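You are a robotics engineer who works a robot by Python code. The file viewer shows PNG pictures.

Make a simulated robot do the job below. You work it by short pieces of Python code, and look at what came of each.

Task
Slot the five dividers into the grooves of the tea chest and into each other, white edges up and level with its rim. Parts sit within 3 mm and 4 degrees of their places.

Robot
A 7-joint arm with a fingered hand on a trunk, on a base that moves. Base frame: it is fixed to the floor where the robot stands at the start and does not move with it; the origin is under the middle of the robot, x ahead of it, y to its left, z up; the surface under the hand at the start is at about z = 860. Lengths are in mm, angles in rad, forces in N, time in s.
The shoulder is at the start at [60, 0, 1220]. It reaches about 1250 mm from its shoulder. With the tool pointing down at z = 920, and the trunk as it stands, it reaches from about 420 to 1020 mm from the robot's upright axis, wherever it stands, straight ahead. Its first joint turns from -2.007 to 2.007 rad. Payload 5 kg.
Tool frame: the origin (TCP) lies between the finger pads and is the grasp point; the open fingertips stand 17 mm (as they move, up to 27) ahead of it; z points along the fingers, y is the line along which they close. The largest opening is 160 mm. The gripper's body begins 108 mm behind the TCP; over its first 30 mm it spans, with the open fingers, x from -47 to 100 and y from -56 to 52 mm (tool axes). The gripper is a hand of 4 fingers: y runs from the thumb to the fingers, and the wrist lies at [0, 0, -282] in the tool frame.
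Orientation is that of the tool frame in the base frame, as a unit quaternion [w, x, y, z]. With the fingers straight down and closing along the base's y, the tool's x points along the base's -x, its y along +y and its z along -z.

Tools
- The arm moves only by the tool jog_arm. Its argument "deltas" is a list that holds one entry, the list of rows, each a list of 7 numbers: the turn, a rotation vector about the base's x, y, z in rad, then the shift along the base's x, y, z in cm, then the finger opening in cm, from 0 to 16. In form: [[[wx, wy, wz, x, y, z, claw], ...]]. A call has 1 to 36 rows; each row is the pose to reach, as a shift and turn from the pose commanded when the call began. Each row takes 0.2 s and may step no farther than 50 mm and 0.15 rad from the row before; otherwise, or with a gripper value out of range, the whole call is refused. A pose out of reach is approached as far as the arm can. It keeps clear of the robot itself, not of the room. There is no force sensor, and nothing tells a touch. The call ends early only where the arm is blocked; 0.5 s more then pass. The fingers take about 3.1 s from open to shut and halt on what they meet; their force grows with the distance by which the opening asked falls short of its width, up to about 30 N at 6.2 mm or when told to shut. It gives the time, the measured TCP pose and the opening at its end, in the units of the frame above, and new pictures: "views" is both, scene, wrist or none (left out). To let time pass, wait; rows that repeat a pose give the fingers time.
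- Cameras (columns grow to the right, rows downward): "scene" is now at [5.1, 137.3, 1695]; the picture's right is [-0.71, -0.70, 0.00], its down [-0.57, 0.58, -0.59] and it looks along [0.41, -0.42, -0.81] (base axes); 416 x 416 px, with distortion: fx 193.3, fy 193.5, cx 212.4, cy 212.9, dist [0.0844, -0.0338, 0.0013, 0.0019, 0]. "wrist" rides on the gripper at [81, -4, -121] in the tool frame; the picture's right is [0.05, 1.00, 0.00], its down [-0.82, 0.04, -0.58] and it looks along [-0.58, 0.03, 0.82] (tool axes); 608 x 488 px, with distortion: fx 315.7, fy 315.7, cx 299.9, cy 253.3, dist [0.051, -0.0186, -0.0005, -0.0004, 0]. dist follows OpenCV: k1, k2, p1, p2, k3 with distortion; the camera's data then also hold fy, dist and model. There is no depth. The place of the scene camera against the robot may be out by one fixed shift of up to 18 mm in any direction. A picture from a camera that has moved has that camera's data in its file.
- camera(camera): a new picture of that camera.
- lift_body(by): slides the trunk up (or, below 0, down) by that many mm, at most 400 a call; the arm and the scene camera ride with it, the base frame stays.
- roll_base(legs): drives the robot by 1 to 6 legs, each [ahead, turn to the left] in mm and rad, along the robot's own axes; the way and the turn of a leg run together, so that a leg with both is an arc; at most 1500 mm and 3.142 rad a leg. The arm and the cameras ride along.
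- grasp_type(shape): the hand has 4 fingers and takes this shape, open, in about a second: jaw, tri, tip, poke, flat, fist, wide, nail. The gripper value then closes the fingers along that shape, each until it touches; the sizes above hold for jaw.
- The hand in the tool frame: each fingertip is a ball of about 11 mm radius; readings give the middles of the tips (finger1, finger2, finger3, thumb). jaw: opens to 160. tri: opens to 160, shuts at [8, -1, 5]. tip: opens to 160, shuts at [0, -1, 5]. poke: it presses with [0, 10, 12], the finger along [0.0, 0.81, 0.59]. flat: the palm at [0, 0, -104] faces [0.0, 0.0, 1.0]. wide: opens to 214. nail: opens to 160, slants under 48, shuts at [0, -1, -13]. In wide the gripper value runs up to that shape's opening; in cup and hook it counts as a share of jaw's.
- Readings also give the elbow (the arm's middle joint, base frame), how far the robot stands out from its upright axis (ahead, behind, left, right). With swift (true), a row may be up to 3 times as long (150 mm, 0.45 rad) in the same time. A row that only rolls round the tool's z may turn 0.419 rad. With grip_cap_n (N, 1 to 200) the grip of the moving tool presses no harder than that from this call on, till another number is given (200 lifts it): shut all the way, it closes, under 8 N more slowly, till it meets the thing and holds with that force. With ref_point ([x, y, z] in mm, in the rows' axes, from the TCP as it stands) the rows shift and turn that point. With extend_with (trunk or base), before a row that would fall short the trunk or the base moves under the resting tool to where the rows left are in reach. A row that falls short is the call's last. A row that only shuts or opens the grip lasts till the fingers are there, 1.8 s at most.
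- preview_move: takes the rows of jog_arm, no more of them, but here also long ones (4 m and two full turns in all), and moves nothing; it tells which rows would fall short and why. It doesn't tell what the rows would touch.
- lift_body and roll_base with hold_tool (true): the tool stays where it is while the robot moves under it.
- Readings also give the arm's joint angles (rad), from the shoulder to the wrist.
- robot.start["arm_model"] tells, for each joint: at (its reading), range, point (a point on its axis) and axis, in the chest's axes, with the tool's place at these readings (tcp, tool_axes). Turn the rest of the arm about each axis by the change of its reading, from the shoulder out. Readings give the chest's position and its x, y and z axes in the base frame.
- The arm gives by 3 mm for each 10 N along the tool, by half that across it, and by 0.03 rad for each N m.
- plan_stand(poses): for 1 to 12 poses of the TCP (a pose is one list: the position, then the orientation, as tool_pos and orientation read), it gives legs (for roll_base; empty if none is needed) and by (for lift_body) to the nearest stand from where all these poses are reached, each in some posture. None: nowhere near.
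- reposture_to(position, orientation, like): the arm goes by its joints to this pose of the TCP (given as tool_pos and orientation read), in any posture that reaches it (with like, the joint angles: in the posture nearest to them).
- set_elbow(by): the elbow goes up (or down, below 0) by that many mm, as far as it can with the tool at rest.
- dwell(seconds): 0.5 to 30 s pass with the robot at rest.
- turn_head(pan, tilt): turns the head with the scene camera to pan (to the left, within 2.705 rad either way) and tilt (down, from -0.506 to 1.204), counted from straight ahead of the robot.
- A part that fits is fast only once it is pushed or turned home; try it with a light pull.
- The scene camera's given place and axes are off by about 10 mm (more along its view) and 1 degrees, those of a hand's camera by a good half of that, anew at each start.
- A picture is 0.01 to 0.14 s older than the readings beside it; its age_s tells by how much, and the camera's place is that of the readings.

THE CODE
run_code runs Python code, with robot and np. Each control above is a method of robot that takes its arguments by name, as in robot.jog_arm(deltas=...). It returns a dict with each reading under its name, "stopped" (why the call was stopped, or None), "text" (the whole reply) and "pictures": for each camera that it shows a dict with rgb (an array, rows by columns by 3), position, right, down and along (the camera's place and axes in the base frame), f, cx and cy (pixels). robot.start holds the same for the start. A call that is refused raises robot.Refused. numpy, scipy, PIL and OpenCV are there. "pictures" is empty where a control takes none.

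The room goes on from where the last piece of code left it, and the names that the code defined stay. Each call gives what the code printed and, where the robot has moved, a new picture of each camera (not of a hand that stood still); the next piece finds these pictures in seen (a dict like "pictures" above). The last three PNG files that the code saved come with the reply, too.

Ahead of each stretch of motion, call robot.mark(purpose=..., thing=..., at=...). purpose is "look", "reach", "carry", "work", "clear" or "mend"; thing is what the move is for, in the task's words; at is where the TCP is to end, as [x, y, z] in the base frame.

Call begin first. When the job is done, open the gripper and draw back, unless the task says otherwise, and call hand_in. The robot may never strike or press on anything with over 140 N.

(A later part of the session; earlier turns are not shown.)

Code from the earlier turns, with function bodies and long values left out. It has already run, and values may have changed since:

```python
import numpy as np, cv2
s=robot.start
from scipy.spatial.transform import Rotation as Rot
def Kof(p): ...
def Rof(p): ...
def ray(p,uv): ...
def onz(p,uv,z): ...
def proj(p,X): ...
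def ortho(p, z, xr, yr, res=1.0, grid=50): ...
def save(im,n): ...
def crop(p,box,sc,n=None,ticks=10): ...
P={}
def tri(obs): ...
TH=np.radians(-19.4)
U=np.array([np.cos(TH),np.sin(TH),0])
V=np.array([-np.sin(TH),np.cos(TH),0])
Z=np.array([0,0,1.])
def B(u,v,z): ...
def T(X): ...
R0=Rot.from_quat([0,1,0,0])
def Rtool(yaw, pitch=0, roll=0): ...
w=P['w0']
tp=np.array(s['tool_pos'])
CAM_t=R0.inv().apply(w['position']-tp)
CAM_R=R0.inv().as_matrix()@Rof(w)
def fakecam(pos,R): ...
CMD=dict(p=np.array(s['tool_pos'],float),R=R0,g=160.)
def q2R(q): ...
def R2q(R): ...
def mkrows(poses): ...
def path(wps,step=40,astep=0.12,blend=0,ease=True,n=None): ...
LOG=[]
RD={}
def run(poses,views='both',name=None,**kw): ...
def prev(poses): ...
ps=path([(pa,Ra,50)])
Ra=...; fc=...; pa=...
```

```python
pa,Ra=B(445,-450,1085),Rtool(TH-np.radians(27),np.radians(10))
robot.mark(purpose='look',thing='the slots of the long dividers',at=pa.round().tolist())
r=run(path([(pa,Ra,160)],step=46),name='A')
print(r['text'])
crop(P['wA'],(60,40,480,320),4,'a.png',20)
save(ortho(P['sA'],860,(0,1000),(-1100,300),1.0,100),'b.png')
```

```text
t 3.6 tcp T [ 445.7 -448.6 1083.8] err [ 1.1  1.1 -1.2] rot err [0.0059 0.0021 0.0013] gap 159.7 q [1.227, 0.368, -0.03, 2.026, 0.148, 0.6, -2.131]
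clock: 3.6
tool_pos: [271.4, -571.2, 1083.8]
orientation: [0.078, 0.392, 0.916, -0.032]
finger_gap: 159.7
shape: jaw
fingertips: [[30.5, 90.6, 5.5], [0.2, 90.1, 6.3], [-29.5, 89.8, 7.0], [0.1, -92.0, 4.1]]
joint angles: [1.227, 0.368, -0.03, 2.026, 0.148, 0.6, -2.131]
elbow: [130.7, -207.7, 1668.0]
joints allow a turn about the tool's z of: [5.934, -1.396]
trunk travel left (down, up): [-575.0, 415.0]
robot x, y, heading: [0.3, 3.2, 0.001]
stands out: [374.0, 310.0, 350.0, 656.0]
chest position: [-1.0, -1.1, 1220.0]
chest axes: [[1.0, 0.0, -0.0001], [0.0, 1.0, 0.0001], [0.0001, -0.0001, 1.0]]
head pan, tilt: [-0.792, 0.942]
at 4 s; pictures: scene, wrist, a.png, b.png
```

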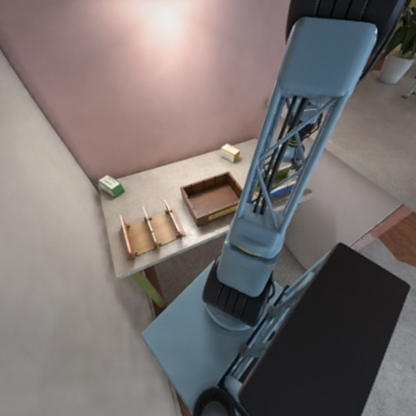

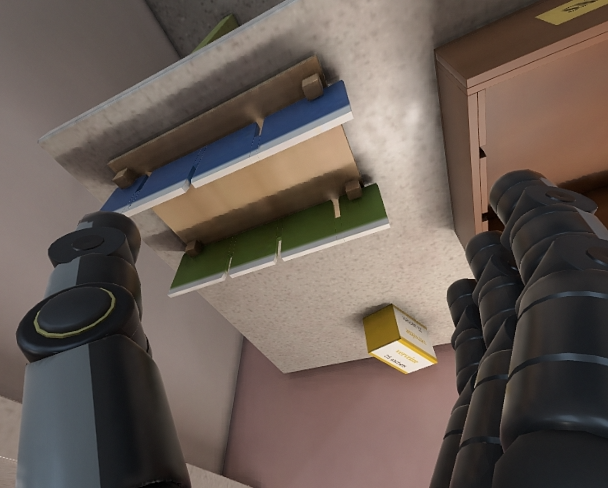

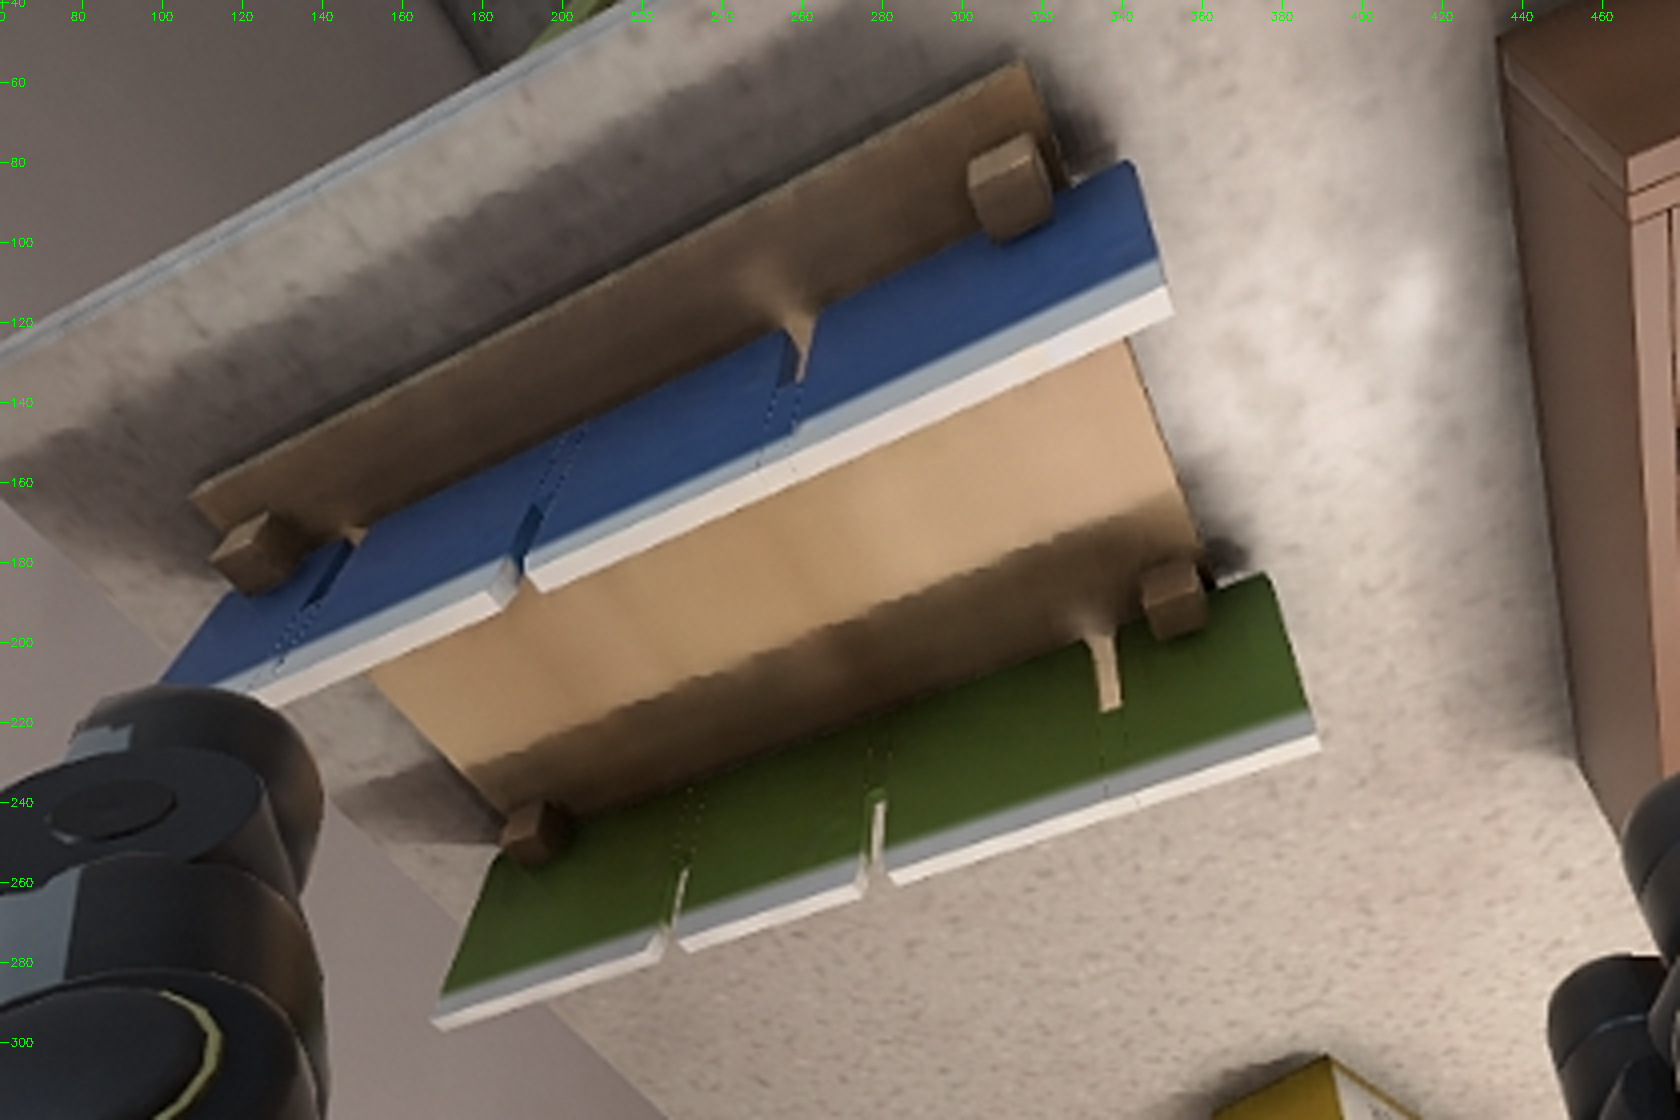

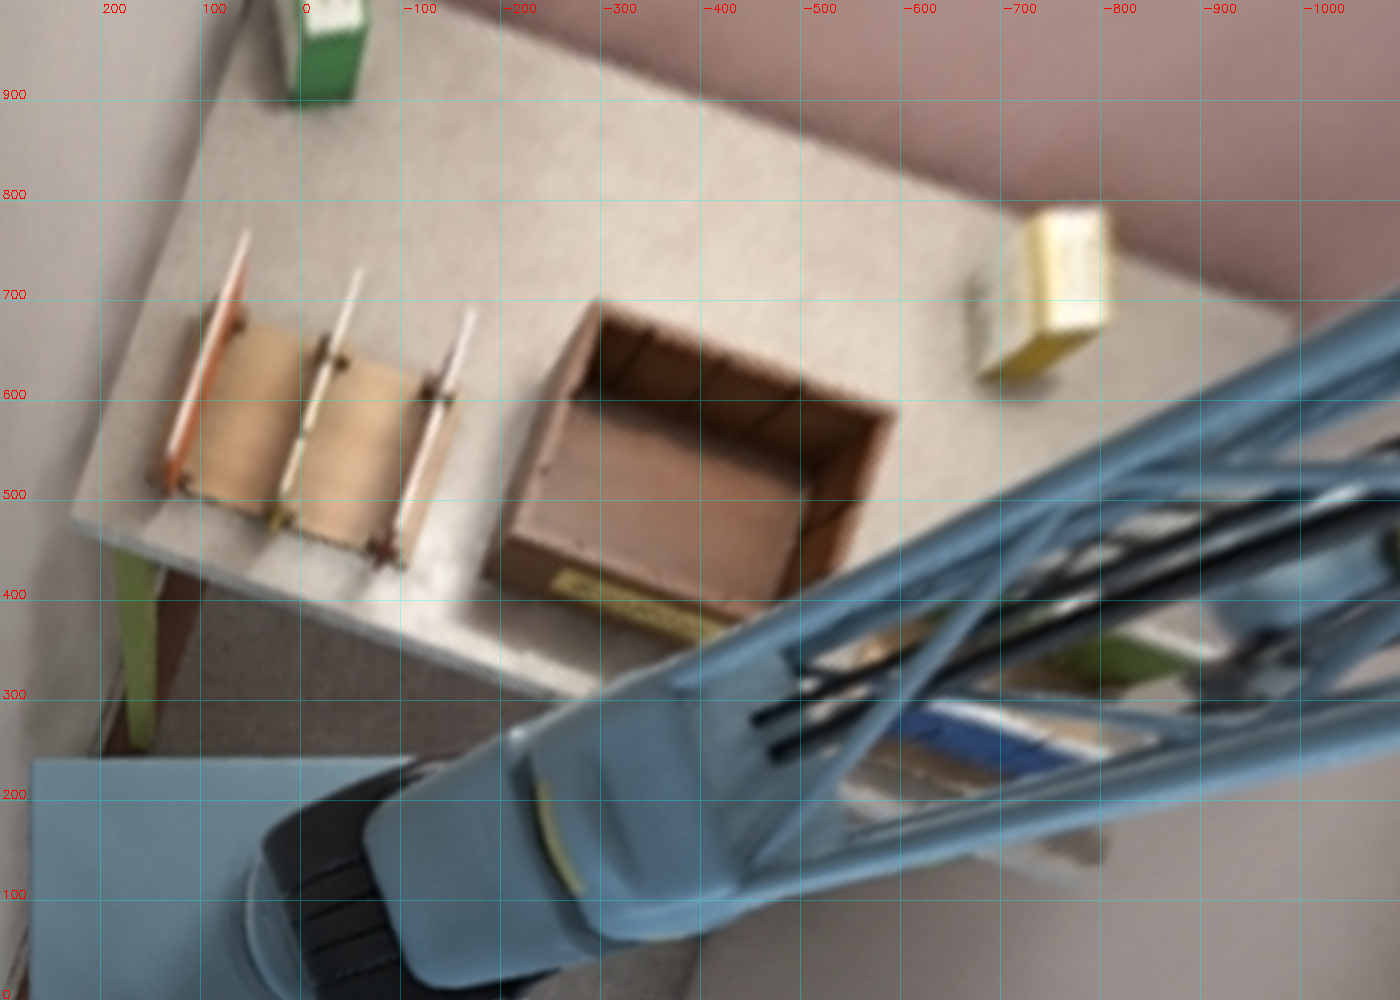

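```python
pb,Rb=B(525,-165,1060),Rtool(TH)
fc=fakecam(pb,Rb)
print({nm:proj(fc,X).round()[0].tolist() for nm,X in dict(cNL=B(466,-28,922),cNR=B(464,-327,922),cFL=B(700,-35,922),cFR=B(700,-330,922)).items()})
pb=B(520,-172,1070)
fc=fakecam(pb,Rb)
print({nm:proj(fc,X).round()[0].tolist() for nm,X in dict(cNL=B(466,-28,922),cNR=B(464,-327,922),cFL=B(700,-35,922),cFR=B(700,-330,922)).items()})
robot.mark(purpose='look',thing='the grooves of the tea chest',at=pb.round().tolist())
r=run(path([(pb,Rb,160)],step=46),name='B')
crop(P['wB'],(60,30,540,350),3,'a.png',20)
```

```text
{'cNL': [494.0, 76.0], 'cNR': [60.0, 46.0], 'cFL': [403.0, 310.0], 'cFR': [141.0, 301.0]}
{'cNL': [493.0, 83.0], 'cNR': [82.0, 54.0], 'cFL': [406.0, 307.0], 'cFR': [152.0, 298.0]}
t 5.7 tcp T [ 519.2 -169.6 1070.5] err [0.1 2.6 0.5] rot err [-0.0003 -0.002  -0.0009] gap 159.7 q [0.826, 0.284, 0.112, 2.189, -0.052, 0.67, -1.909]
at 6 s; pictures: scene, wrist, a.png
```

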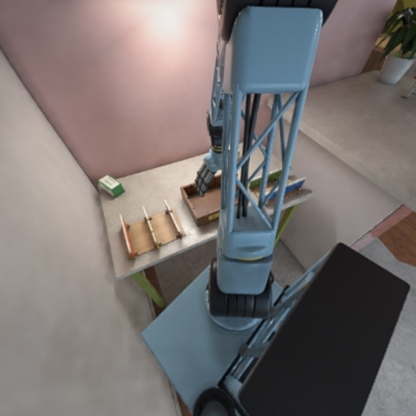

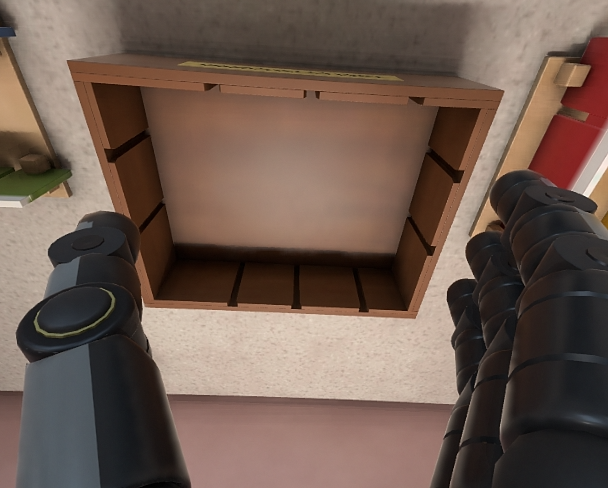

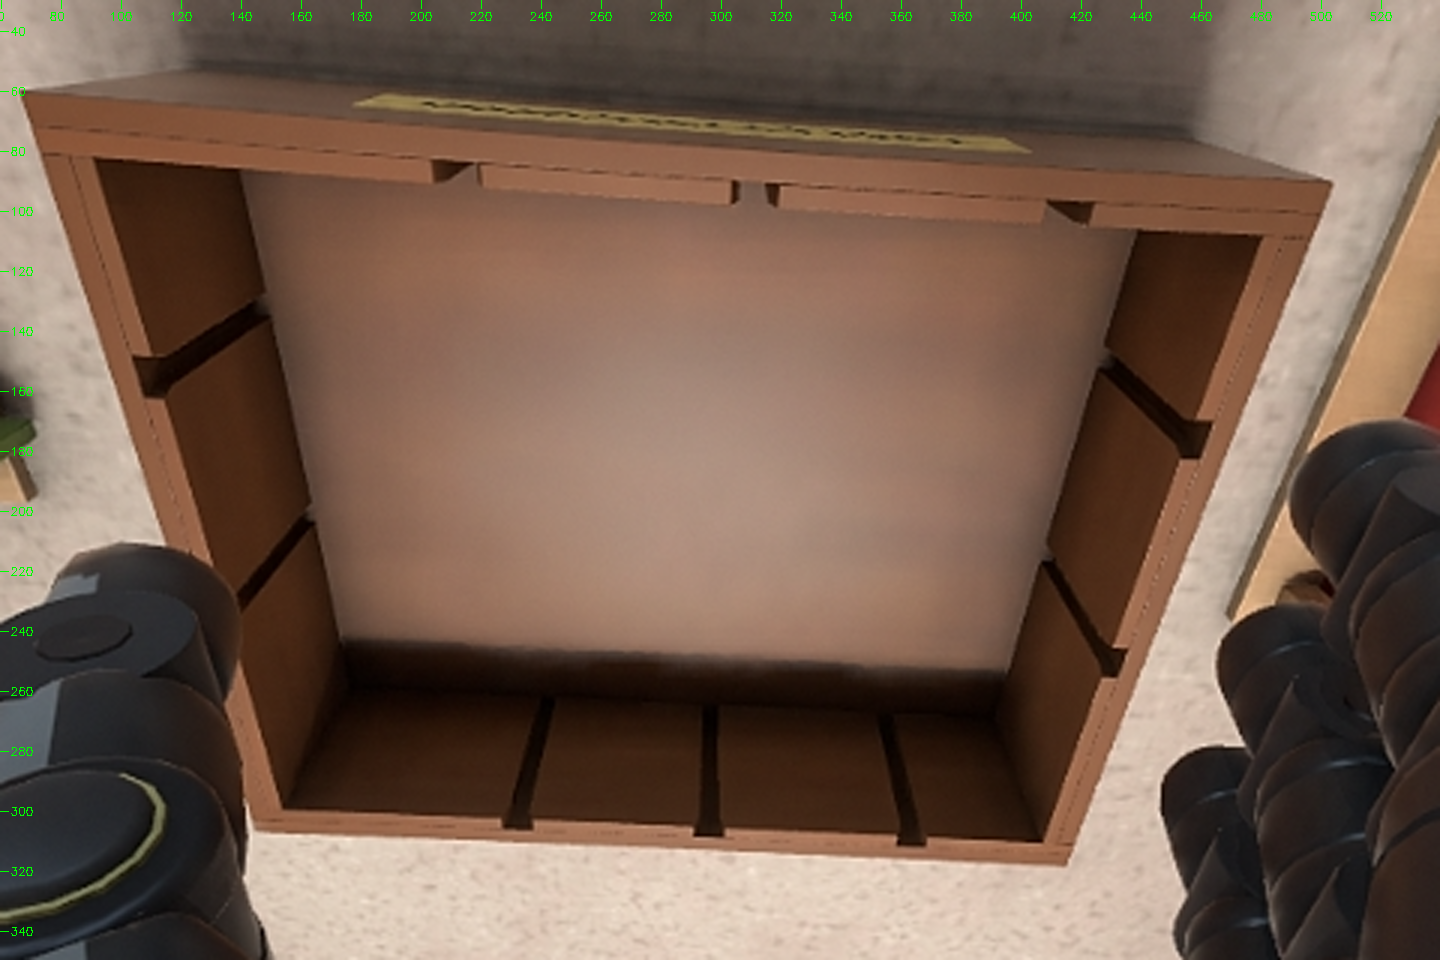

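```python
for nm,pose,r in LOG:
    p=r['pictures']['wrist']; Rm=q2R(r['orientation'])
    Rc=Rot.from_matrix(Rof(p)@CAM_R.T)
    print(nm,'cam in tool (reading)',Rm.inv().apply(p['position']-np.array(r['tool_pos'])).round(2),'(cam R)',Rc.inv().apply(p['position']-np.array(r['tool_pos'])).round(2),'(cmd)',pose[1].inv().apply(p['position']-pose[0]).round(2),'rot cam vs cmd',(Rc*pose[1].inv()).as_rotvec().round(4),'vs read',(Rc*Rm.inv()).as_rotvec().round(4),p['age_s'])
for i in range(3):
    r=robot.camera(camera='wrist'); p=r['pictures']['wrist']; print(p['position'],p['along'],p['right'],r.get('tool_pos'),r.get('clock'))
    P['wB%d'%i]=p
print(r['text'])
crop(P['wB'],(60,50,250,180),8,'a.png',10);crop(P['wB'],(290,70,510,200),8,'b.png',10);crop(P['wB'],(130,230,450,330),6,'c.png',10)
```

```text
A cam in tool (reading) [  82.21   -5.12 -121.86] (cam R) [  82.09   -5.58 -121.91] (cmd) [  81.7    -3.97 -121.13] rot cam vs cmd [0.0023 0.0045 0.0011] vs read [-0.0036  0.0023 -0.0002] 0.039
B cam in tool (reading) [  80.75   -3.96 -121.96] (cam R) [  80.82   -4.64 -121.89] (cmd) [  81.79   -1.49 -122.3 ] rot cam vs cmd [-0.0042  0.0001 -0.0027] vs read [-0.0039  0.0021 -0.0018] 0.026
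[ 355.7 -309.2 1192.3] [ 0.5537 -0.1669 -0.8158] [ 0.2856  0.9584 -0.0023] None None
[ 355.7 -309.2 1192.3] [ 0.5537 -0.1669 -0.8158] [ 0.2856  0.9584 -0.0023] None None
[ 355.7 -309.2 1192.3] [ 0.5537 -0.1669 -0.8158] [ 0.2856  0.9584 -0.0023] None None
taken
at 6 s; pictures: a.png, b.png, c.png
```

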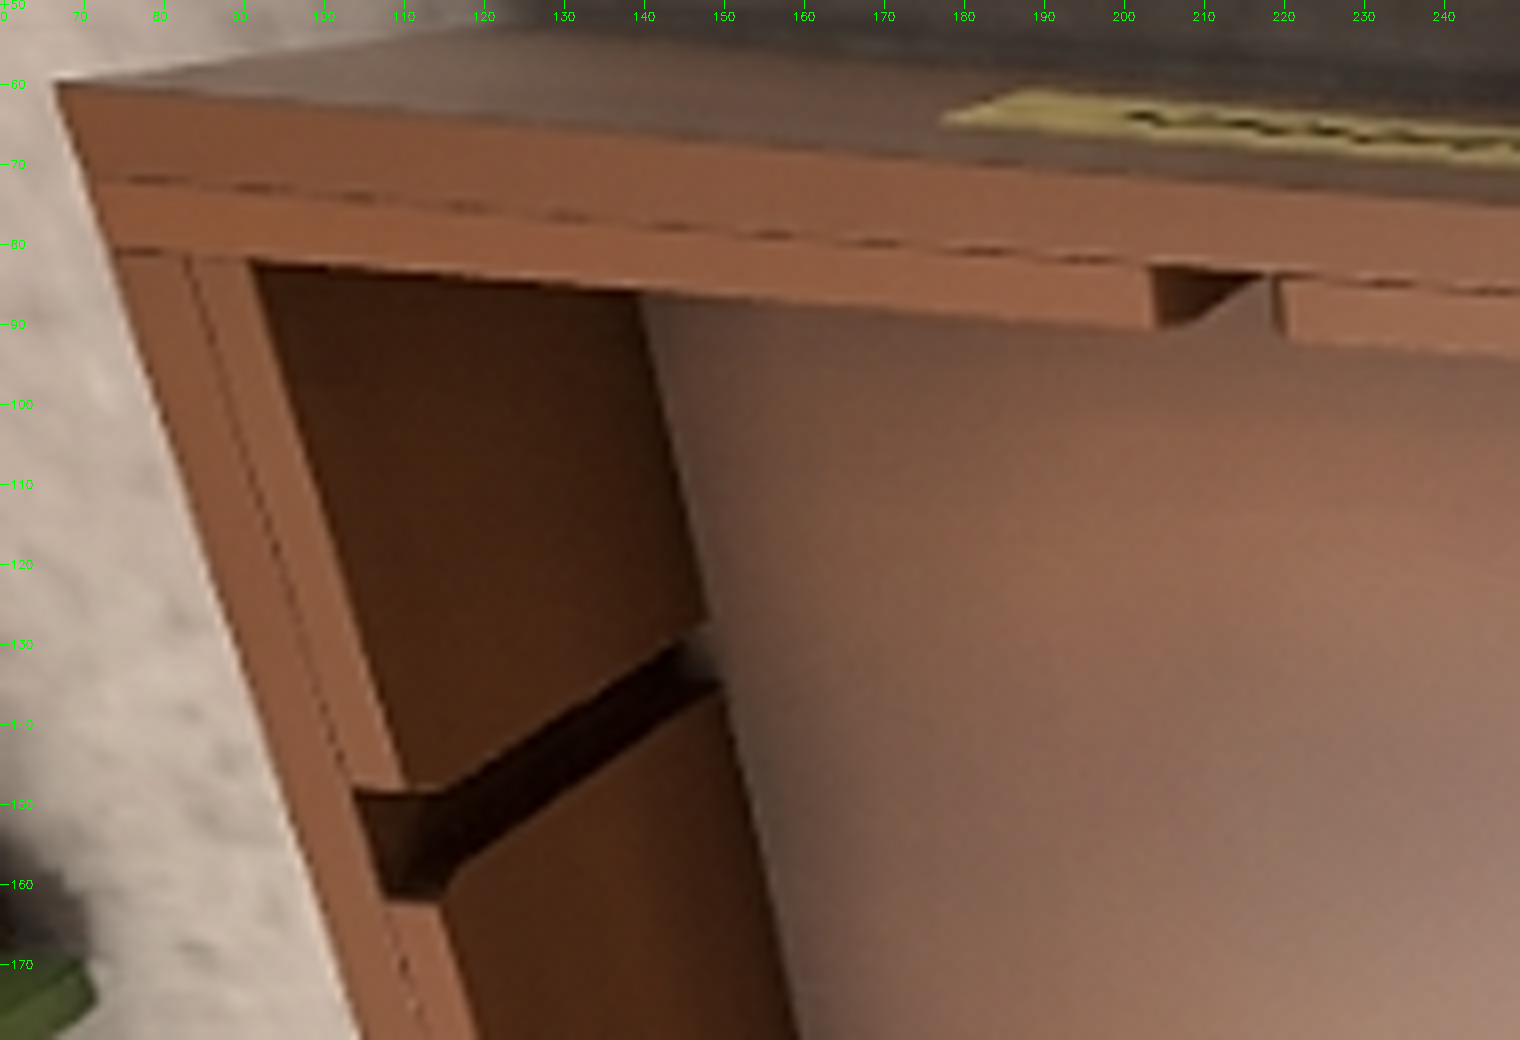

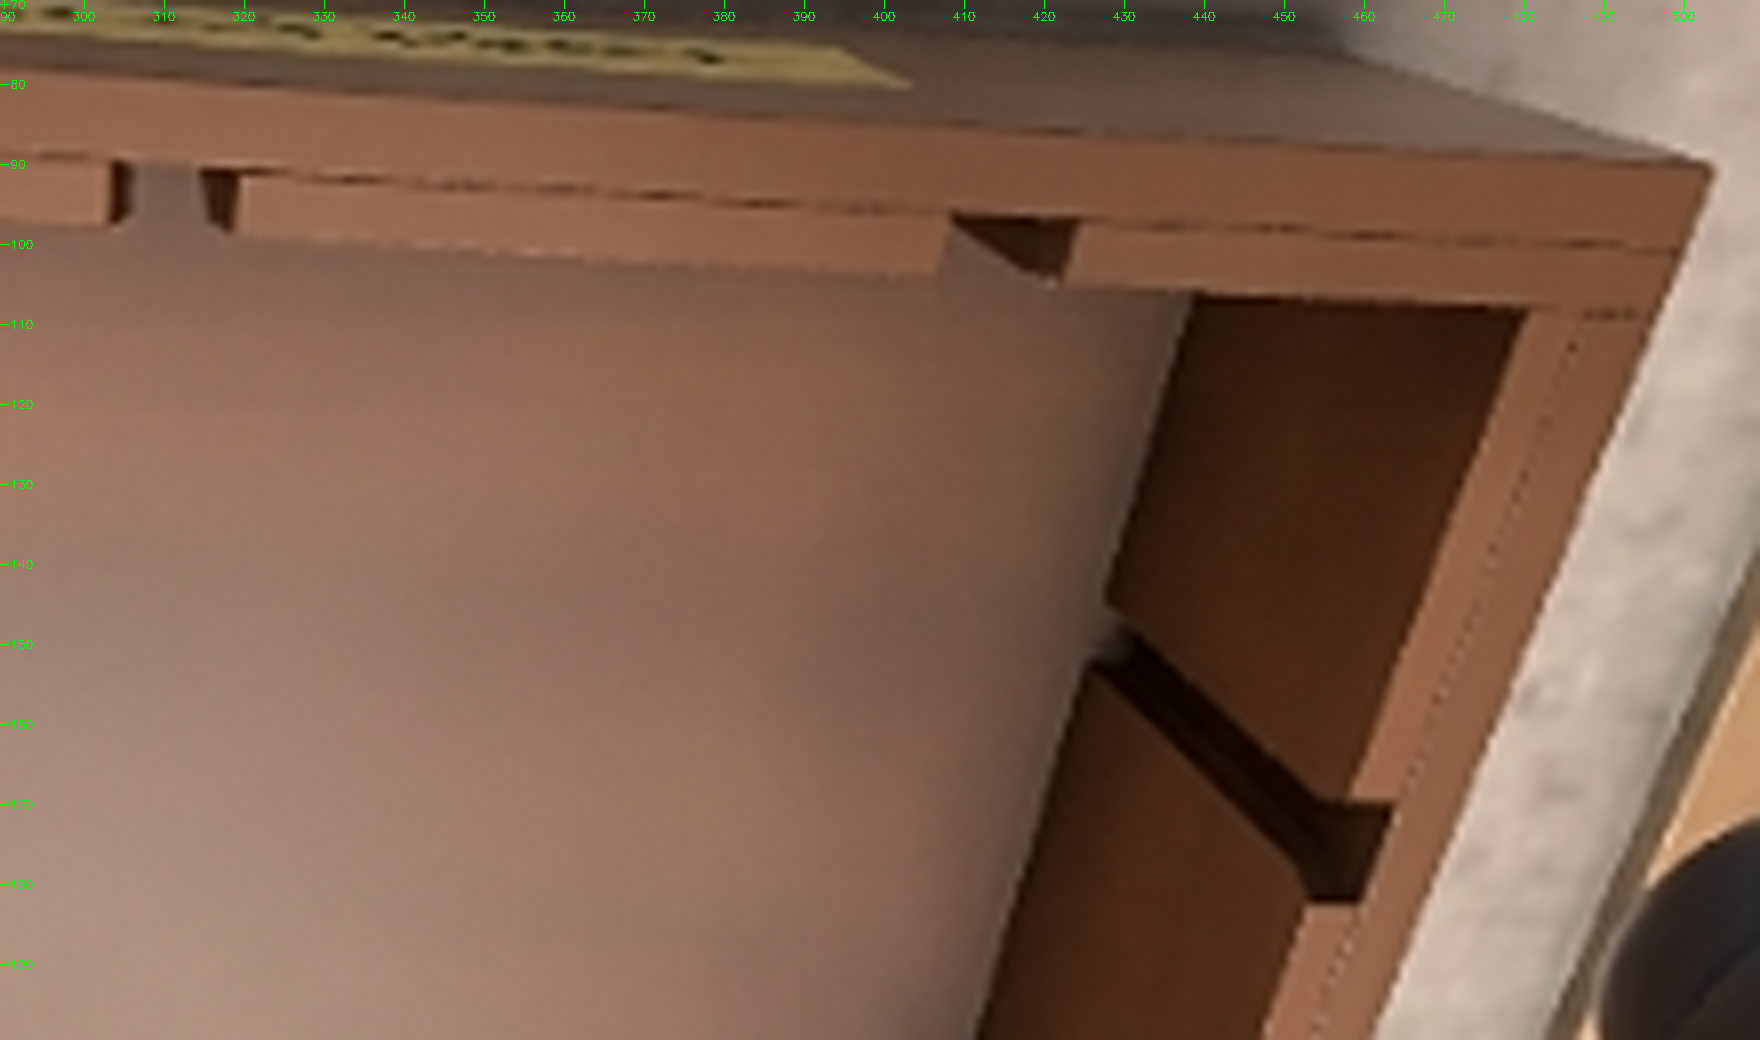

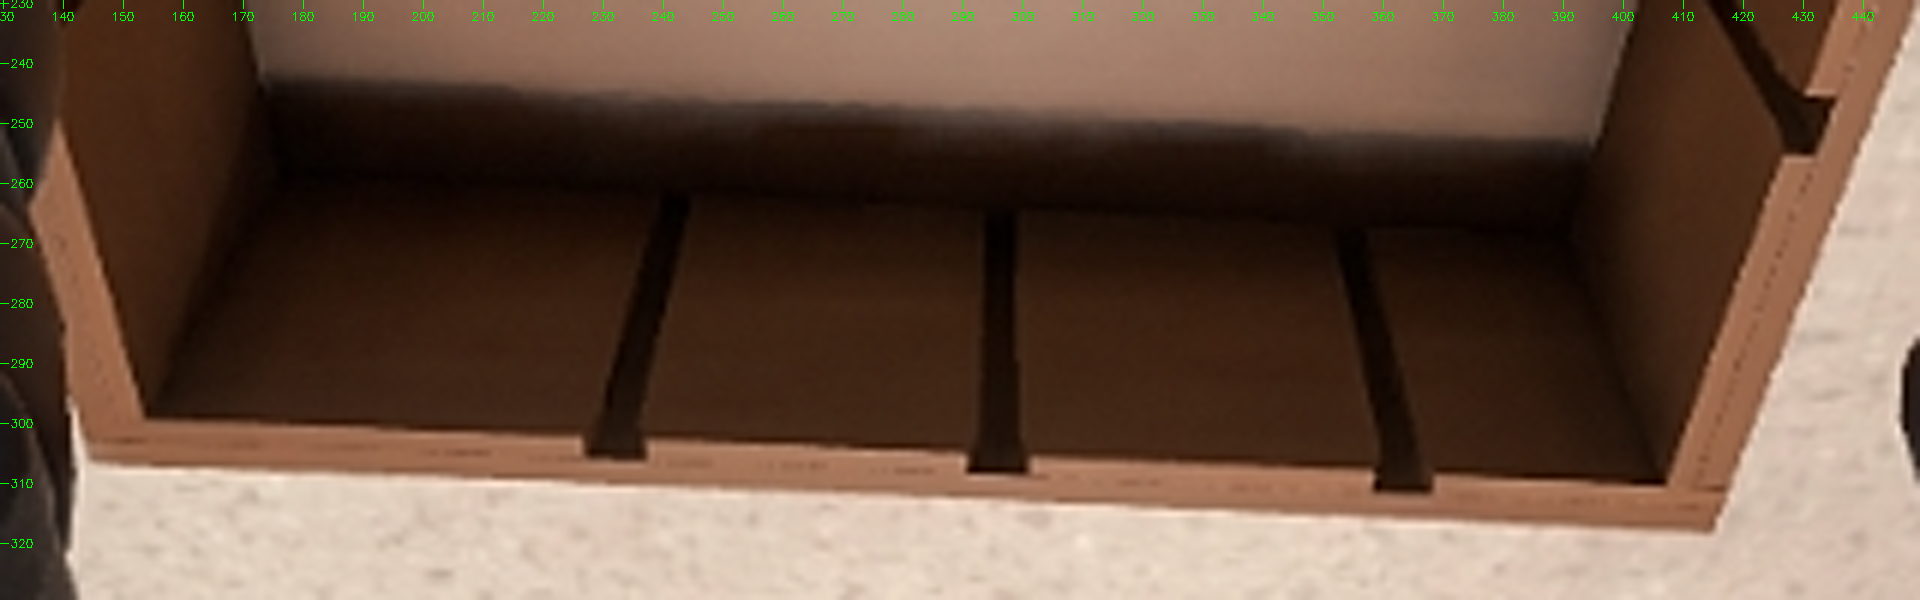

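```python
from scipy.optimize import least_squares
from scipy.ndimage import map_coordinates
# nominal camera in tool frame
CAM_t=np.array([81.3,-4.2,-121.5])
POSE={}  # name -> (tool pos, tool R) best guess from readings + camera data
def addpose(nm,p,r=None):
    Rc=Rot.from_matrix(Rof(p)@CAM_R.T)
    if r is not None:
        Rm=q2R(r['orientation']); R=Rot.from_rotvec(0.5*(Rm*Rc.inv()).as_rotvec())*Rc
        pos=0.5*(np.array(r['tool_pos'])+p['position']-R.apply(CAM_t))
    else: R=Rc; pos=p['position']-R.apply(CAM_t)
    POSE[nm]=(pos,R)
# refine CAM_R with readings
dd=[]
for p,r in [(P['w0'],s),(P['wA'],RD['A']),(P['wB'],RD['B'])]:
    dd.append(Rot.from_matrix(q2R(r['orientation']).inv().as_matrix()@Rof(p)))
CAM_R=Rot.concatenate(dd).mean().as_matrix()
addpose('w0',P['w0'],s); addpose('wA',P['wA'],RD['A']); addpose('wB',P['wB'],RD['B'])
PR={}; SG={}
def par(n,v,sg=None): PR[n]=float(v); SG[n]=(float(v),sg)
for k in 'xyz': par('he_t'+k,0,4); par('he_r'+k,0,0.008)
def addcam(nm,sp=0.6,sr=0.0018):
    for k in 'xyz': par(nm+'_t'+k,0,sp); par(nm+'_r'+k,0,sr)
for nm in POSE: addcam(nm)
def toolpose(nm,Q):
    pos,R=POSE[nm]
    return pos+np.array([Q[nm+'_t'+k] for k in 'xyz']), Rot.from_rotvec([Q[nm+'_r'+k] for k in 'xyz'])*R
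def camat(pos,R,Q=None):
    Q=Q or PR
    M=(R*Rot.from_rotvec([Q['he_r'+k] for k in 'xyz'])).as_matrix()@CAM_R
    q={k:w[k] for k in('f','fy','cx','cy','dist')}
    q.update(position=pos+R.apply(CAM_t+np.array([Q['he_t'+k] for k in 'xyz'])),right=M[:,0],down=M[:,1],along=M[:,2]); return q
def cam(nm,Q=None):
    Q=Q or PR
    q=camat(*toolpose(nm,Q),Q); q['rgb']=P[nm]['rgb']; return q
c0=B(585,-180,0)
for n,v in dict(cx=c0[0],cy=c0[1],zr=920,yaw=TH,La=118,Lb=150,t1=8,t2=6,b1=90,b2=15,b3=-55,a1=-50,a2=20,wm=11,H=60).items(): par(n,v)
def CW(Q,a,b,z=0):
    c,s_=np.cos(Q['yaw']),np.sin(Q['yaw']); return np.array([Q['cx']+a*c-b*s_,Q['cy']+a*s_+b*c,Q['zr']+z])
def cp(e): 
    code=compile(e,'x','eval'); return lambda Q: CW(Q,*eval(code,{},Q))
PTS=[]
def obs(nm,f,uv,sg=0.5): PTS.append((nm,f,np.array(uv,float),sg))
for e,uv in [('-La,-Lb',(66.25,59.9)),('-La,Lb',(503.9,90.5)),('La,-Lb',(144.5,306.3)),('La,Lb',(415.3,318.3)),
 ('-La+t1+t2,-Lb+t1+t2',(90.4,82)),('-La+t1+t2,Lb-t1-t2',(480.5,108.3)),('La-t1-t2,-Lb+t1+t2',(153.7,299.2)),('La-t1-t2,Lb-t1-t2',(407.2,310.3)),
 ('-La+t1,b3-wm/2',(203.25,82.6)),('-La+t1,b3+wm/2',(219.4,83.6)),('-La+t1,b2-wm/2',(303.25,89.5)),('-La+t1,b2+wm/2',(319.5,90.75)),('-La+t1,b1-wm/2',(408.25,96)),('-La+t1,b1+wm/2',(424.5,97)),
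 ('La-t1,b3-wm/2',(226.7,305.7)),('La-t1,b3+wm/2',(237.3,306.2)),('La-t1,b2-wm/2',(290.5,308.2)),('La-t1,b2+wm/2',(301.2,308.5)),('La-t1,b1-wm/2',(358.2,311.3)),('La-t1,b1+wm/2',(368.5,311.7)),
 ('a1-wm/2,-Lb+t1',(103.5,148)),('a1+wm/2,-Lb+t1',(107.6,162.25)),('a1-wm/2,Lb-t1',(463.9,169.9)),('a1+wm/2,Lb-t1',(459.1,182.6)),('a2-wm/2,Lb-t1',(435.5,245.7)),('a2+wm/2,Lb-t1',(431.8,255.5))]: obs('wB',cp(e),uv)
for e,uv in [('La,Lb',(165.75,130.75)),('La-t1-t2,Lb-t1-t2',(156.1,115.75)),('La-t1,b1-wm/2',(101.4,98.25)),('La-t1,b1+wm/2',(112.4,103.1)),('La-t1,b2-wm/2',(17.75,64.4)),('La-t1,b2+wm/2',(30.4,69.5)),('a2-wm/2,Lb-t1',(174.25,26.5)),('a2+wm/2,Lb-t1',(172.6,38.5)),('La,Lb,-H',(187.6,113.5))]: obs('w0',cp(e),uv)
for e,uv in [('-La,-Lb',(466.25,79)),('-La,-Lb,-H',(434,49)),('La,-Lb,-H',(453.5,228.75))]: obs('wA',cp(e),uv)
EDG={}  # key -> (cam name, f(Q)->(A,B), ts, measured uv, normals, sigma)
def solve(free=None,verbose=True):
    names=[n for n in PR if free is None or free(n)]
    x0=np.array([PR[n] for n in names])
    sc=np.array([0.003 if (n.endswith(('_rx','_ry','_rz','yaw','roll','pit'))) else 1. for n in names])
    def res(x,split=False):
        Q=dict(PR); Q.update(zip(names,x)); C={}; out=[]
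        def gc(nm):
            if nm not in C: C[nm]=cam(nm,Q)
            return C[nm]
        byc={}
        for nm,f,uv,sg in PTS: byc.setdefault(nm,[]).append((f(Q),uv,sg))
        for nm,L in byc.items():
            out.append((nm,((proj(gc(nm),[l[0] for l in L])-np.array([l[1] for l in L]))/np.array([l[2] for l in L])[:,None]).ravel()))
        byc={}
        for key,(nm,f,ts,uv,nr,sg) in EDG.items():
            A,Bb=f(Q); byc.setdefault(nm,[]).append((A+ts[:,None]*(Bb-A),uv,nr,np.full(len(ts),sg)))
        for nm,L in byc.items():
            X,uv,nr,sg=[np.concatenate([l[i] for l in L]) for i in range(4)]
            out.append((nm+'e',((proj(gc(nm),X)-uv)*nr).sum(1)/sg))
        out.append(('prior',np.array([(Q[n]-SG[n][0])/SG[n][1] for n in names if SG[n][1]])))
        return out if split else np.concatenate([o[1] for o in out])
    o=least_squares(res,x0,x_scale=sc,loss='soft_l1',f_scale=2.0,max_nfev=25)
    PR.update(zip(names,o.x)); 
    cov=np.linalg.pinv(o.jac.T@o.jac); SD.update(zip(names,np.sqrt(np.diag(cov))))
    if verbose: print({k:round(float(np.sqrt(np.mean(v**2))),2) for k,v in res(o.x,True) if len(v)})
SD={}
def show(*pre):
    print(', '.join('%s=%s±%s'%(n,round(PR[n],4 if abs(SD.get(n,1))<0.03 else 2),round(SD.get(n,0),4 if abs(SD.get(n,1))<0.03 else 2)) for n in PR if any(n==p or (p.endswith('_') and n.startswith(p)) for p in pre)))
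CH=['cx','cy','zr','yaw','La','Lb','t1','t2','b1','b2','b3','a1','a2','wm','H']
solve(); show(*CH); show('he_'); show('w0_','wA_','wB_')
for nm,f,uv,sg in PTS: print(nm,uv,(proj(cam(nm),f(PR))[0]-uv).round(2),end='; ')
```

```text
{'wB': 0.41, 'w0': 0.71, 'wA': 1.03, 'prior': 0.39}
cx=489.63±3.73, cy=-367.35±3.87, zr=939.85±4.28, yaw=-0.3446±0.005, La=115.3±0.65, Lb=150.74±0.82, t1=6.55±0.15, t2=5.28±0.16, b1=90.7±0.56, b2=15.18±0.28, b3=-55.44±0.38, a1=-52.02±0.39, a2=22.68±0.36, wm=11.21±0.19, H=84.92±1.18
he_tx=-1.44±3.31, he_rx=0.0007±0.0021, he_ty=-3.57±3.23, he_ry=0.0033±0.0025, he_tz=-1.22±3.86, he_rz=-0.0025±0.005
w0_tx=0.03±0.57, w0_rx=0.0006±0.0017, w0_ty=0.16±0.58, w0_ry=-0.0006±0.0018, w0_tz=-0.01±0.57, w0_rz=-0.0008±0.0016, wA_tx=-0.05±0.57, wA_rx=-0.0001±0.0017, wA_ty=0.22±0.59, wA_ry=-0.0002±0.0017, wA_tz=0.3±0.6, wA_rz=0.0006±0.0016, wB_tx=0.02±0.49, wB_rx=-0.0004±0.0016, wB_ty=-0.4±0.52, wB_ry=0.0013±0.0018, wB_tz=-0.3±0.56, wB_rz=0.0003±0.0015
wB [66.25 59.9 ] [-0.02  0.32]; wB [503.9  90.5] [-0.07 -0.04]; wB [144.5 306.3] [0.24 0.29]; wB [415.3 318.3] [-0.38 -0.18]; wB [90.4 82. ] [ 0.06 -0.24]; wB [480.5 108.3] [-0.16 -0.3 ]; wB [153.7 299.2] [-0.06 -0.09]; wB [407.2 310.3] [-0.07 -0.15]; wB [203.25  82.6 ] [-0.06 -0.17]; wB [219.4  83.6] [-0.04  0.09]; wB [303.25  89.5 ] [0.3  0.28]; wB [319.5   90.75] [-0.27  0.07]; wB [408.25  96.  ] [0.38 0.11]; wB [424.5  97. ] [-0.32 -0.06]; wB [226.7 305.7] [ 0.28 -0.21]; wB [237.3 306.2] [-0.09 -0.3 ]; wB [290.5 308.2] [ 0.34 -0.03]; wB [301.2 308.5] [-0.32  0.11]; wB [358.2 311.3] [-0.05 -0.09]; wB [368.5 311.7] [-0.39 -0.02]; wB [103.5 148. ] [-0.27  0.06]; wB [107.6  162.25] [-0.01 -0.02]; wB [463.9 169.9] [ 0.28 -0.07]; wB [459.1 182.6] [0.13 0.3 ]; wB [435.5 245.7] [0.08 0.22]; wB [431.8 255.5] [ 0.23 -0.04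]; w0 [165.75 130.75] [-0.15  0.15]; w0 [156.1  115.75] [-0.17 -0.08]; w0 [101.4   98.25] [-0.16  0.04]; w0 [112.4 103.1] [ 0.48 -0.02]; w0 [17.75 64.4 ] [-0.1 -0.3]; w0 [30.4 69.5] [ 0.2  -0.13]; w0 [174.25  26.5 ] [ 0.17 -0.83]; w0 [172.6  38.5] [-0.14  0.81]; w0 [187.6 113.5] [-0.   0.6]; wA [466.25  79.  ] [0.52 0.13]; wA [434.  49.] [-0.99 -0.34]; wA [453.5  228.75] [0.31 0.35];
at 6 s; pictures: none, as the robot has not moved
```

```python
def toolcam(Q=None):
    return camat(np.zeros(3),Rot.identity(),Q)
def ballsil(c,X,rad,n=60):
    d=np.array(X,float)-c['position']; L=np.linalg.norm(d); d/=L
    e1=np.cross(d,[0,1,0]); e1/=np.linalg.norm(e1); e2=np.cross(d,e1)
    th=np.linspace(0,2*np.pi,n); rr=rad*np.sqrt(1-rad**2/L**2)
    return proj(c,c['position']+d*(L-rad**2/L)+rr*(np.outer(np.cos(th),e1)+np.outer(np.sin(th),e2)))
def draw(p,box,sc,curves,n,gamma=1.0,ticks=20):
    q=dict(rgb=(255*(p['rgb']/255.)**gamma).astype(np.uint8))
    im=crop(q,box,sc,None,ticks)
    for uv,col in curves:
        uv=np.array(uv)
        if (uv<-5000).any(): 
            uv=uv[(uv>-5000).all(1)]
            if len(uv)<2: continue
        pts=(((uv-np.array(box[:2])+0.5)*sc-0.5)*16).round().astype(np.int32)
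        if len(pts)==1: cv2.circle(im,tuple(int(x) for x in pts[0]),32,col,1,cv2.LINE_AA,4)
        else: cv2.polylines(im,[pts],False,col,1,cv2.LINE_AA,4)
    if n: save(im,n)
    return im
Q0=dict(PR); Q0.update({'he_'+a+k:0 for a in 'tr' for k in 'xyz'})
cur=[]
for X in RD['B']['fingertips']:
    cur+= [(ballsil(toolcam(),X,11),(0,255,0)),(ballsil(toolcam(Q0),X,11),(255,0,0))]
print(RD['B']['fingertips'])
draw(P['wB'],(20,190,180,330),6,cur,'a.png',0.5); draw(P['wB'],(430,150,608,340),6,cur,'b.png',0.5)
```

```text
[[30.5, 90.6, 5.5], [0.2, 90.1, 6.3], [-29.5, 89.8, 7.0], [0.1, -92.0, 4.1]]
at 6 s; pictures: a.png, b.png
```

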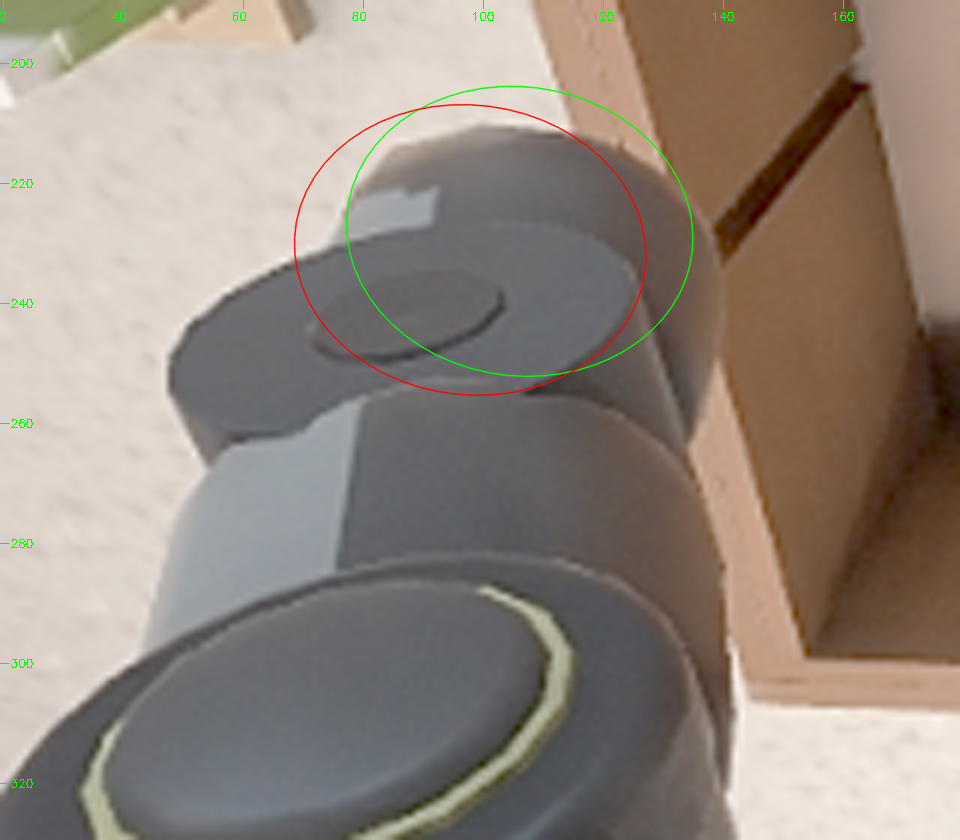

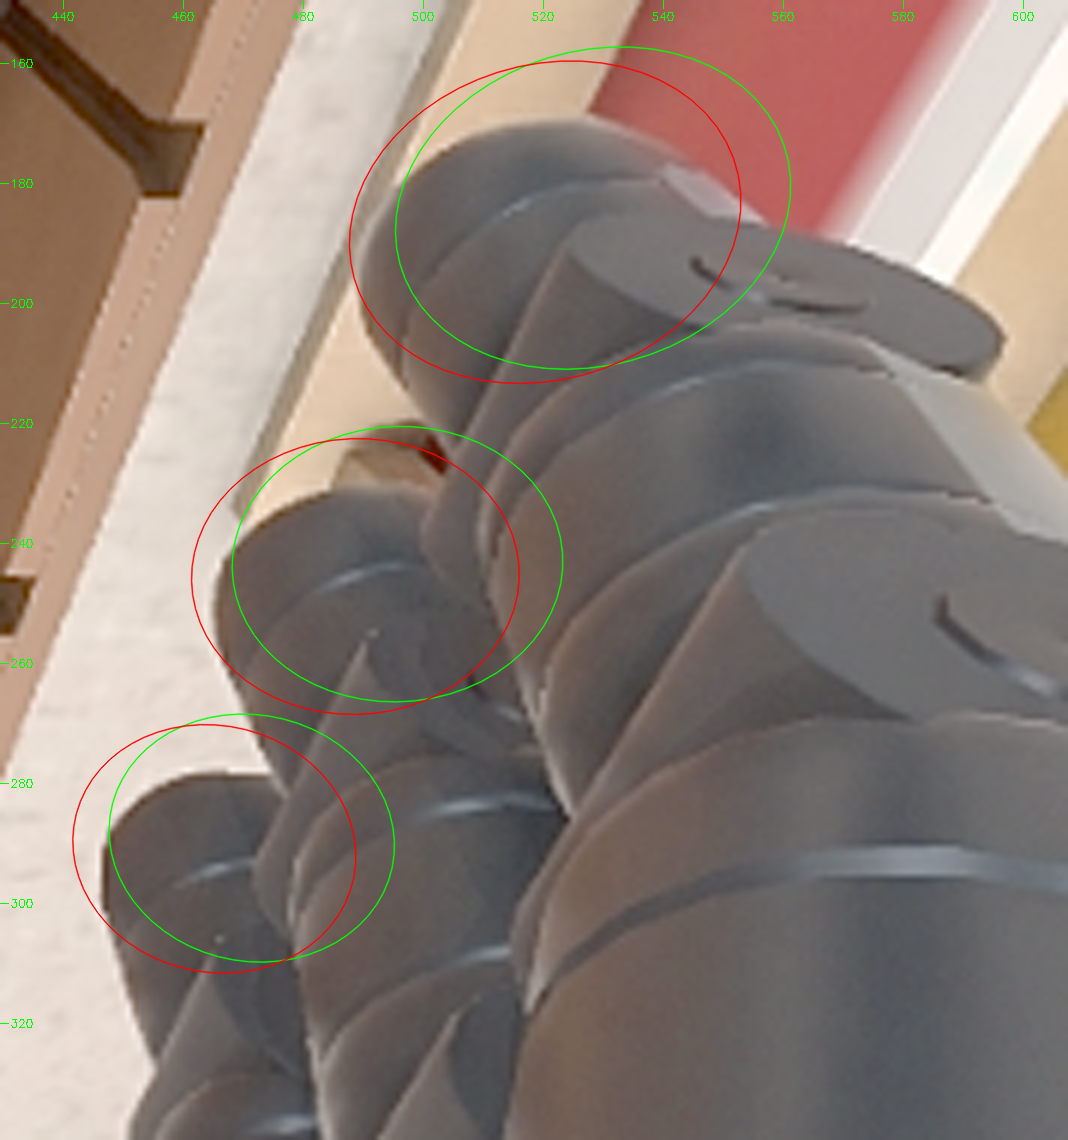

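```python
SG['he_ty']=(-4,1.0)
for n,v in dict(Ls=107,Ll=142,h=72,t=5,ws=11).items(): par(n,v)
def addobj(o,X,yaw,sr=0.02,sp=0.003):
    par(o+'_x',X[0]);par(o+'_y',X[1]);par(o+'_z',X[2]);par(o+'_yaw',yaw);par(o+'_roll',0,sr);par(o+'_pit',0,sp)
def objpose(o,Q=None):
    Q=Q or PR
    return np.array([Q[o+'_x'],Q[o+'_y'],Q[o+'_z']]),Rot.from_euler('ZYX',[Q[o+'_yaw'],Q[o+'_pit'],Q[o+'_roll']])
def objM(o,Q):
    k='_M'+o
    if k not in Q or Q is PR:
        p,R=objpose(o,Q); v=(p,R.as_matrix())
        if Q is PR: return v
        Q[k]=v
    return Q[k]
def dp(o,e):
    code=compile(e,'x','eval')
    def f(Q):
        p,M=objM(o,Q); return p+M@np.array(eval(code,{},Q),float)
    return f
addobj('Y',B(545,180,940),TH);addobj('R',B(545,72,940),TH);addobj('O',B(545,290,940),TH+np.pi)
addobj('G',B(565,-535,940),TH+np.pi/2);addobj('Bl',B(445,-535,940),TH-np.pi/2)
def c5(x,y): return (240+x/5-.5,y/5-.5)
def c4(x,y): return (60+x/4-.5,40+y/4-.5)
# yellow
obs('w0',dp('Y','Ls,-t/2,0'),c5(574,820),.7);obs('w0',dp('Y','Ls,t/2,0'),c5(598,828),.7);obs('w0',dp('Y','Ls,-t/2,-h'),c5(539,722),1)
obs('w0',dp('Y','a2+ws/2,t/2,0'),c5(782,470),1);obs('w0',dp('Y','a2-ws/2,t/2,0'),c5(810,424),1);obs('w0',dp('Y','a1+ws/2,t/2,0'),c5(1011,40),1)
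obs('w0',dp('R','Ls,-t/2,0'),c5(130,630),.7);obs('w0',dp('R','Ls,t/2,0'),c5(155,639),.7)
obs('w0',dp('R','a2+ws/2,0,0'),c5(276,224),.7);obs('w0',dp('R','a2-ws/2,0,0'),c5(297,162),.7)
obs('w0',dp('O','-Ls,-t/2,0'),c5(983,986),1);obs('w0',dp('O','-Ls,t/2,-h'),c5(880,868),1)
obs('w0',dp('O','a1,t/2,-h'),c5(1002,688),2);obs('w0',dp('O','a2,t/2,-h'),c5(1197,390),2);obs('w0',dp('O','a1,-t/2,0'),c5(1126,778),2);obs('w0',dp('O','a2,-t/2,0'),c5(1376,440),2)
# green (x toward the chest), near face is +y
obs('wA',dp('G','Ll,-t/2,0'),c4(1322,750),.7);obs('wA',dp('G','-Ll,-t/2,0'),c4(440,1031),.7);obs('wA',dp('G','Ll,t/2,-h'),c4(1272,570),1);
obs('wA',dp('G','b2+ws/2,-t/2,0'),c4(897,886),.7);obs('wA',dp('G','b2-ws/2,-t/2,0'),c4(860,896),.7);obs('wA',dp('G','b3+ws/2,-t/2,0'),c4(688,953),.7);obs('wA',dp('G','b3-ws/2,-t/2,0'),c4(657,961),.7)
obs('wA',dp('G','b1,t/2,-h/2'),c4(1110,712),1)
obs('wA',dp('Bl','-Ll,t/2,0'),c4(1173,315),.7);obs('wA',dp('Bl','-Ll,-t/2,-h'),c4(1132,157),1);obs('wA',dp('Bl','b2-ws/2,t/2,0'),c4(540,593),.7);obs('wA',dp('Bl','b2+ws/2,t/2,0'),c4(497,613),.7)
obs('wA',dp('Bl','b3,-t/2,-h/2'),c4(788,385),1.5);obs('wA',dp('Bl','b1,-t/2,-h/2'),c4(311,602),1.5)
par('zd',940); 
# all racked dividers share one height
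class _: pass
_res_extra=[]
for o in ['Y','R','O','G','Bl']: SG[o+'_z']=(940,3.0)
SG['t']=(5,1); SG['zd']=(940,1)
solve(); show(*CH); show('he_'); show('Ls','Ll','h','t','ws')
for o in ['Y','R','O','G','Bl']: show(o+'_'); print('   T',T(objpose(o)[0]).round(1))
print([(nm,(proj(cam(nm),f(PR))[0]-uv).round(1).tolist()) for nm,f,uv,sg in PTS[38:]])
```

```text
{'wB': 0.41, 'w0': 0.53, 'wA': 0.58, 'prior': 0.3}
cx=489.61±3.52, cy=-368.15±1.83, zr=939.1±2.31, yaw=-0.3453±0.0032, La=115.39±0.59, Lb=150.83±0.74, t1=6.56±0.15, t2=5.28±0.16, b1=90.76±0.51, b2=15.2±0.27, b3=-55.46±0.35, a1=-52.09±0.35, a2=22.65±0.32, wm=11.22±0.19, H=84.93±1.17
he_tx=-1.51±3.19, he_rx=0.0009±0.0021, he_ty=-4.19±0.98, he_ry=0.003±0.0024, he_tz=-0.58±2.22, he_rz=-0.0018±0.0033
Ls=107.66±0.93, Ll=143.82±1.3, h=75.85±2.14, t=5.42±0.56, ws=10.87±0.5
Y_x=572.02±3.46, Y_y=-12.7±1.77, Y_z=941.09±2.23, Y_yaw=-0.3334±0.008, Y_roll=0.0022±0.0147, Y_pit=0.0001±0.003
   T [543.8 178.  941.1]
R_x=535.75±3.41, R_y=-116.64±1.49, R_z=939.94±2.56, R_yaw=-0.3362±0.0089, R_roll=-0.0002±0.02, R_pit=-0.0±0.003
   T [544.1  67.9 939.9]
O_x=609.09±3.59, O_y=91.47±2.89, O_z=938.63±2.7, O_yaw=2.8057±0.0162, O_roll=-0.0142±0.0169, O_pit=-0.0001±0.003
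   T [544.1 288.6 938.6]
G_x=362.69±3.58, G_y=-718.81±3.58, G_z=940.18±1.99, G_yaw=1.2469±0.0065, G_roll=-0.0±0.017, G_pit=-0.0001±0.0028
   T [ 580.9 -557.5  940.2]
Bl_x=247.46±2.96, Bl_y=-681.05±3.45, Bl_z=940.47±2.01, Bl_yaw=-1.8937±0.0057, Bl_roll=-0.0061±0.013, Bl_pit=0.0002±0.0029
   T [ 459.6 -560.2  940.5]
[('w0', [0.4, -0.2]), ('w0', [-0.3, -0.1]), ('w0', [-0.2, 0.3]), ('w0', [-0.1, 1.1]), ('w0', [0.2, -0.9]), ('w0', [-0.2, 0.2]), ('w0', [0.2, -0.1]), ('w0', [-0.2, 0.1]), ('w0', [-0.0, 0.4]), ('w0', [0.0, -0.3]), ('w0', [-0.0, 0.2]), ('w0', [-0.3, 0.2]), ('w0', [-0.6, -0.8]), ('w0', [-0.7, -0.9]), ('w0', [1.3, 0.6]), ('w0', [0.8, -0.0]), ('wA', [0.3, -0.0]), ('wA', [0.2, -0.1]), ('wA', [-0.6, 0.4]), ('wA', [-0.4, -0.0]), ('wA', [0.5, 0.2]), ('wA', [-0.2, -0.2]), ('wA', [-0.0, 0.2]), ('wA', [-0.1, -0.4]), ('wA', [0.2, -0.1]), ('wA', [-0.2, 0.1]), ('wA', [-0.7, 0.3]), ('wA', [0.6, -0.6]), ('wA', [-0.3, 0.4]), ('wA', [0.1, 0.5])]
at 6 s; pictures: none, as the robot has not moved
```

```python
def go(poses,name,**kw):
    r=run(poses,name=name,**kw); nm='w'+name
    addpose(nm,P[nm],r); addcam(nm); return r
pY,RY=objpose('Y'); 
gY=pY+RY.apply([7,0,-13])
robot.mark(purpose='reach',thing='yellow divider',at=gY.round().tolist())
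p1=B(505,179,1020)
ps=path([(B(510,60,1060),Rtool(-0.336),70),(p1,Rtool(-0.336),50)],step=42,blend=1.5)
r=go(ps,'C')
print(r['fingertips'],r['stands out'])
crop(P['wC'],(0,0,608,488),3,'a.png',20)
```

```text
t 8.1 tcp T [ 505.3  180.1 1019.9] err [ 0.6  0.9 -0.1] rot err [-0.0007 -0.0039 -0.0035] gap 51.5 q [0.206, 0.346, 0.239, 2.274, -0.161, 0.538, -1.072]
[[30.0, 33.4, 5.3], [0.9, 34.4, 6.5], [-29.8, 33.6, 6.3], [-0.3, -39.6, 4.6]] [604.0, 310.0, 350.0, 350.0]
at 8 s; pictures: scene, wrist, a.png
```

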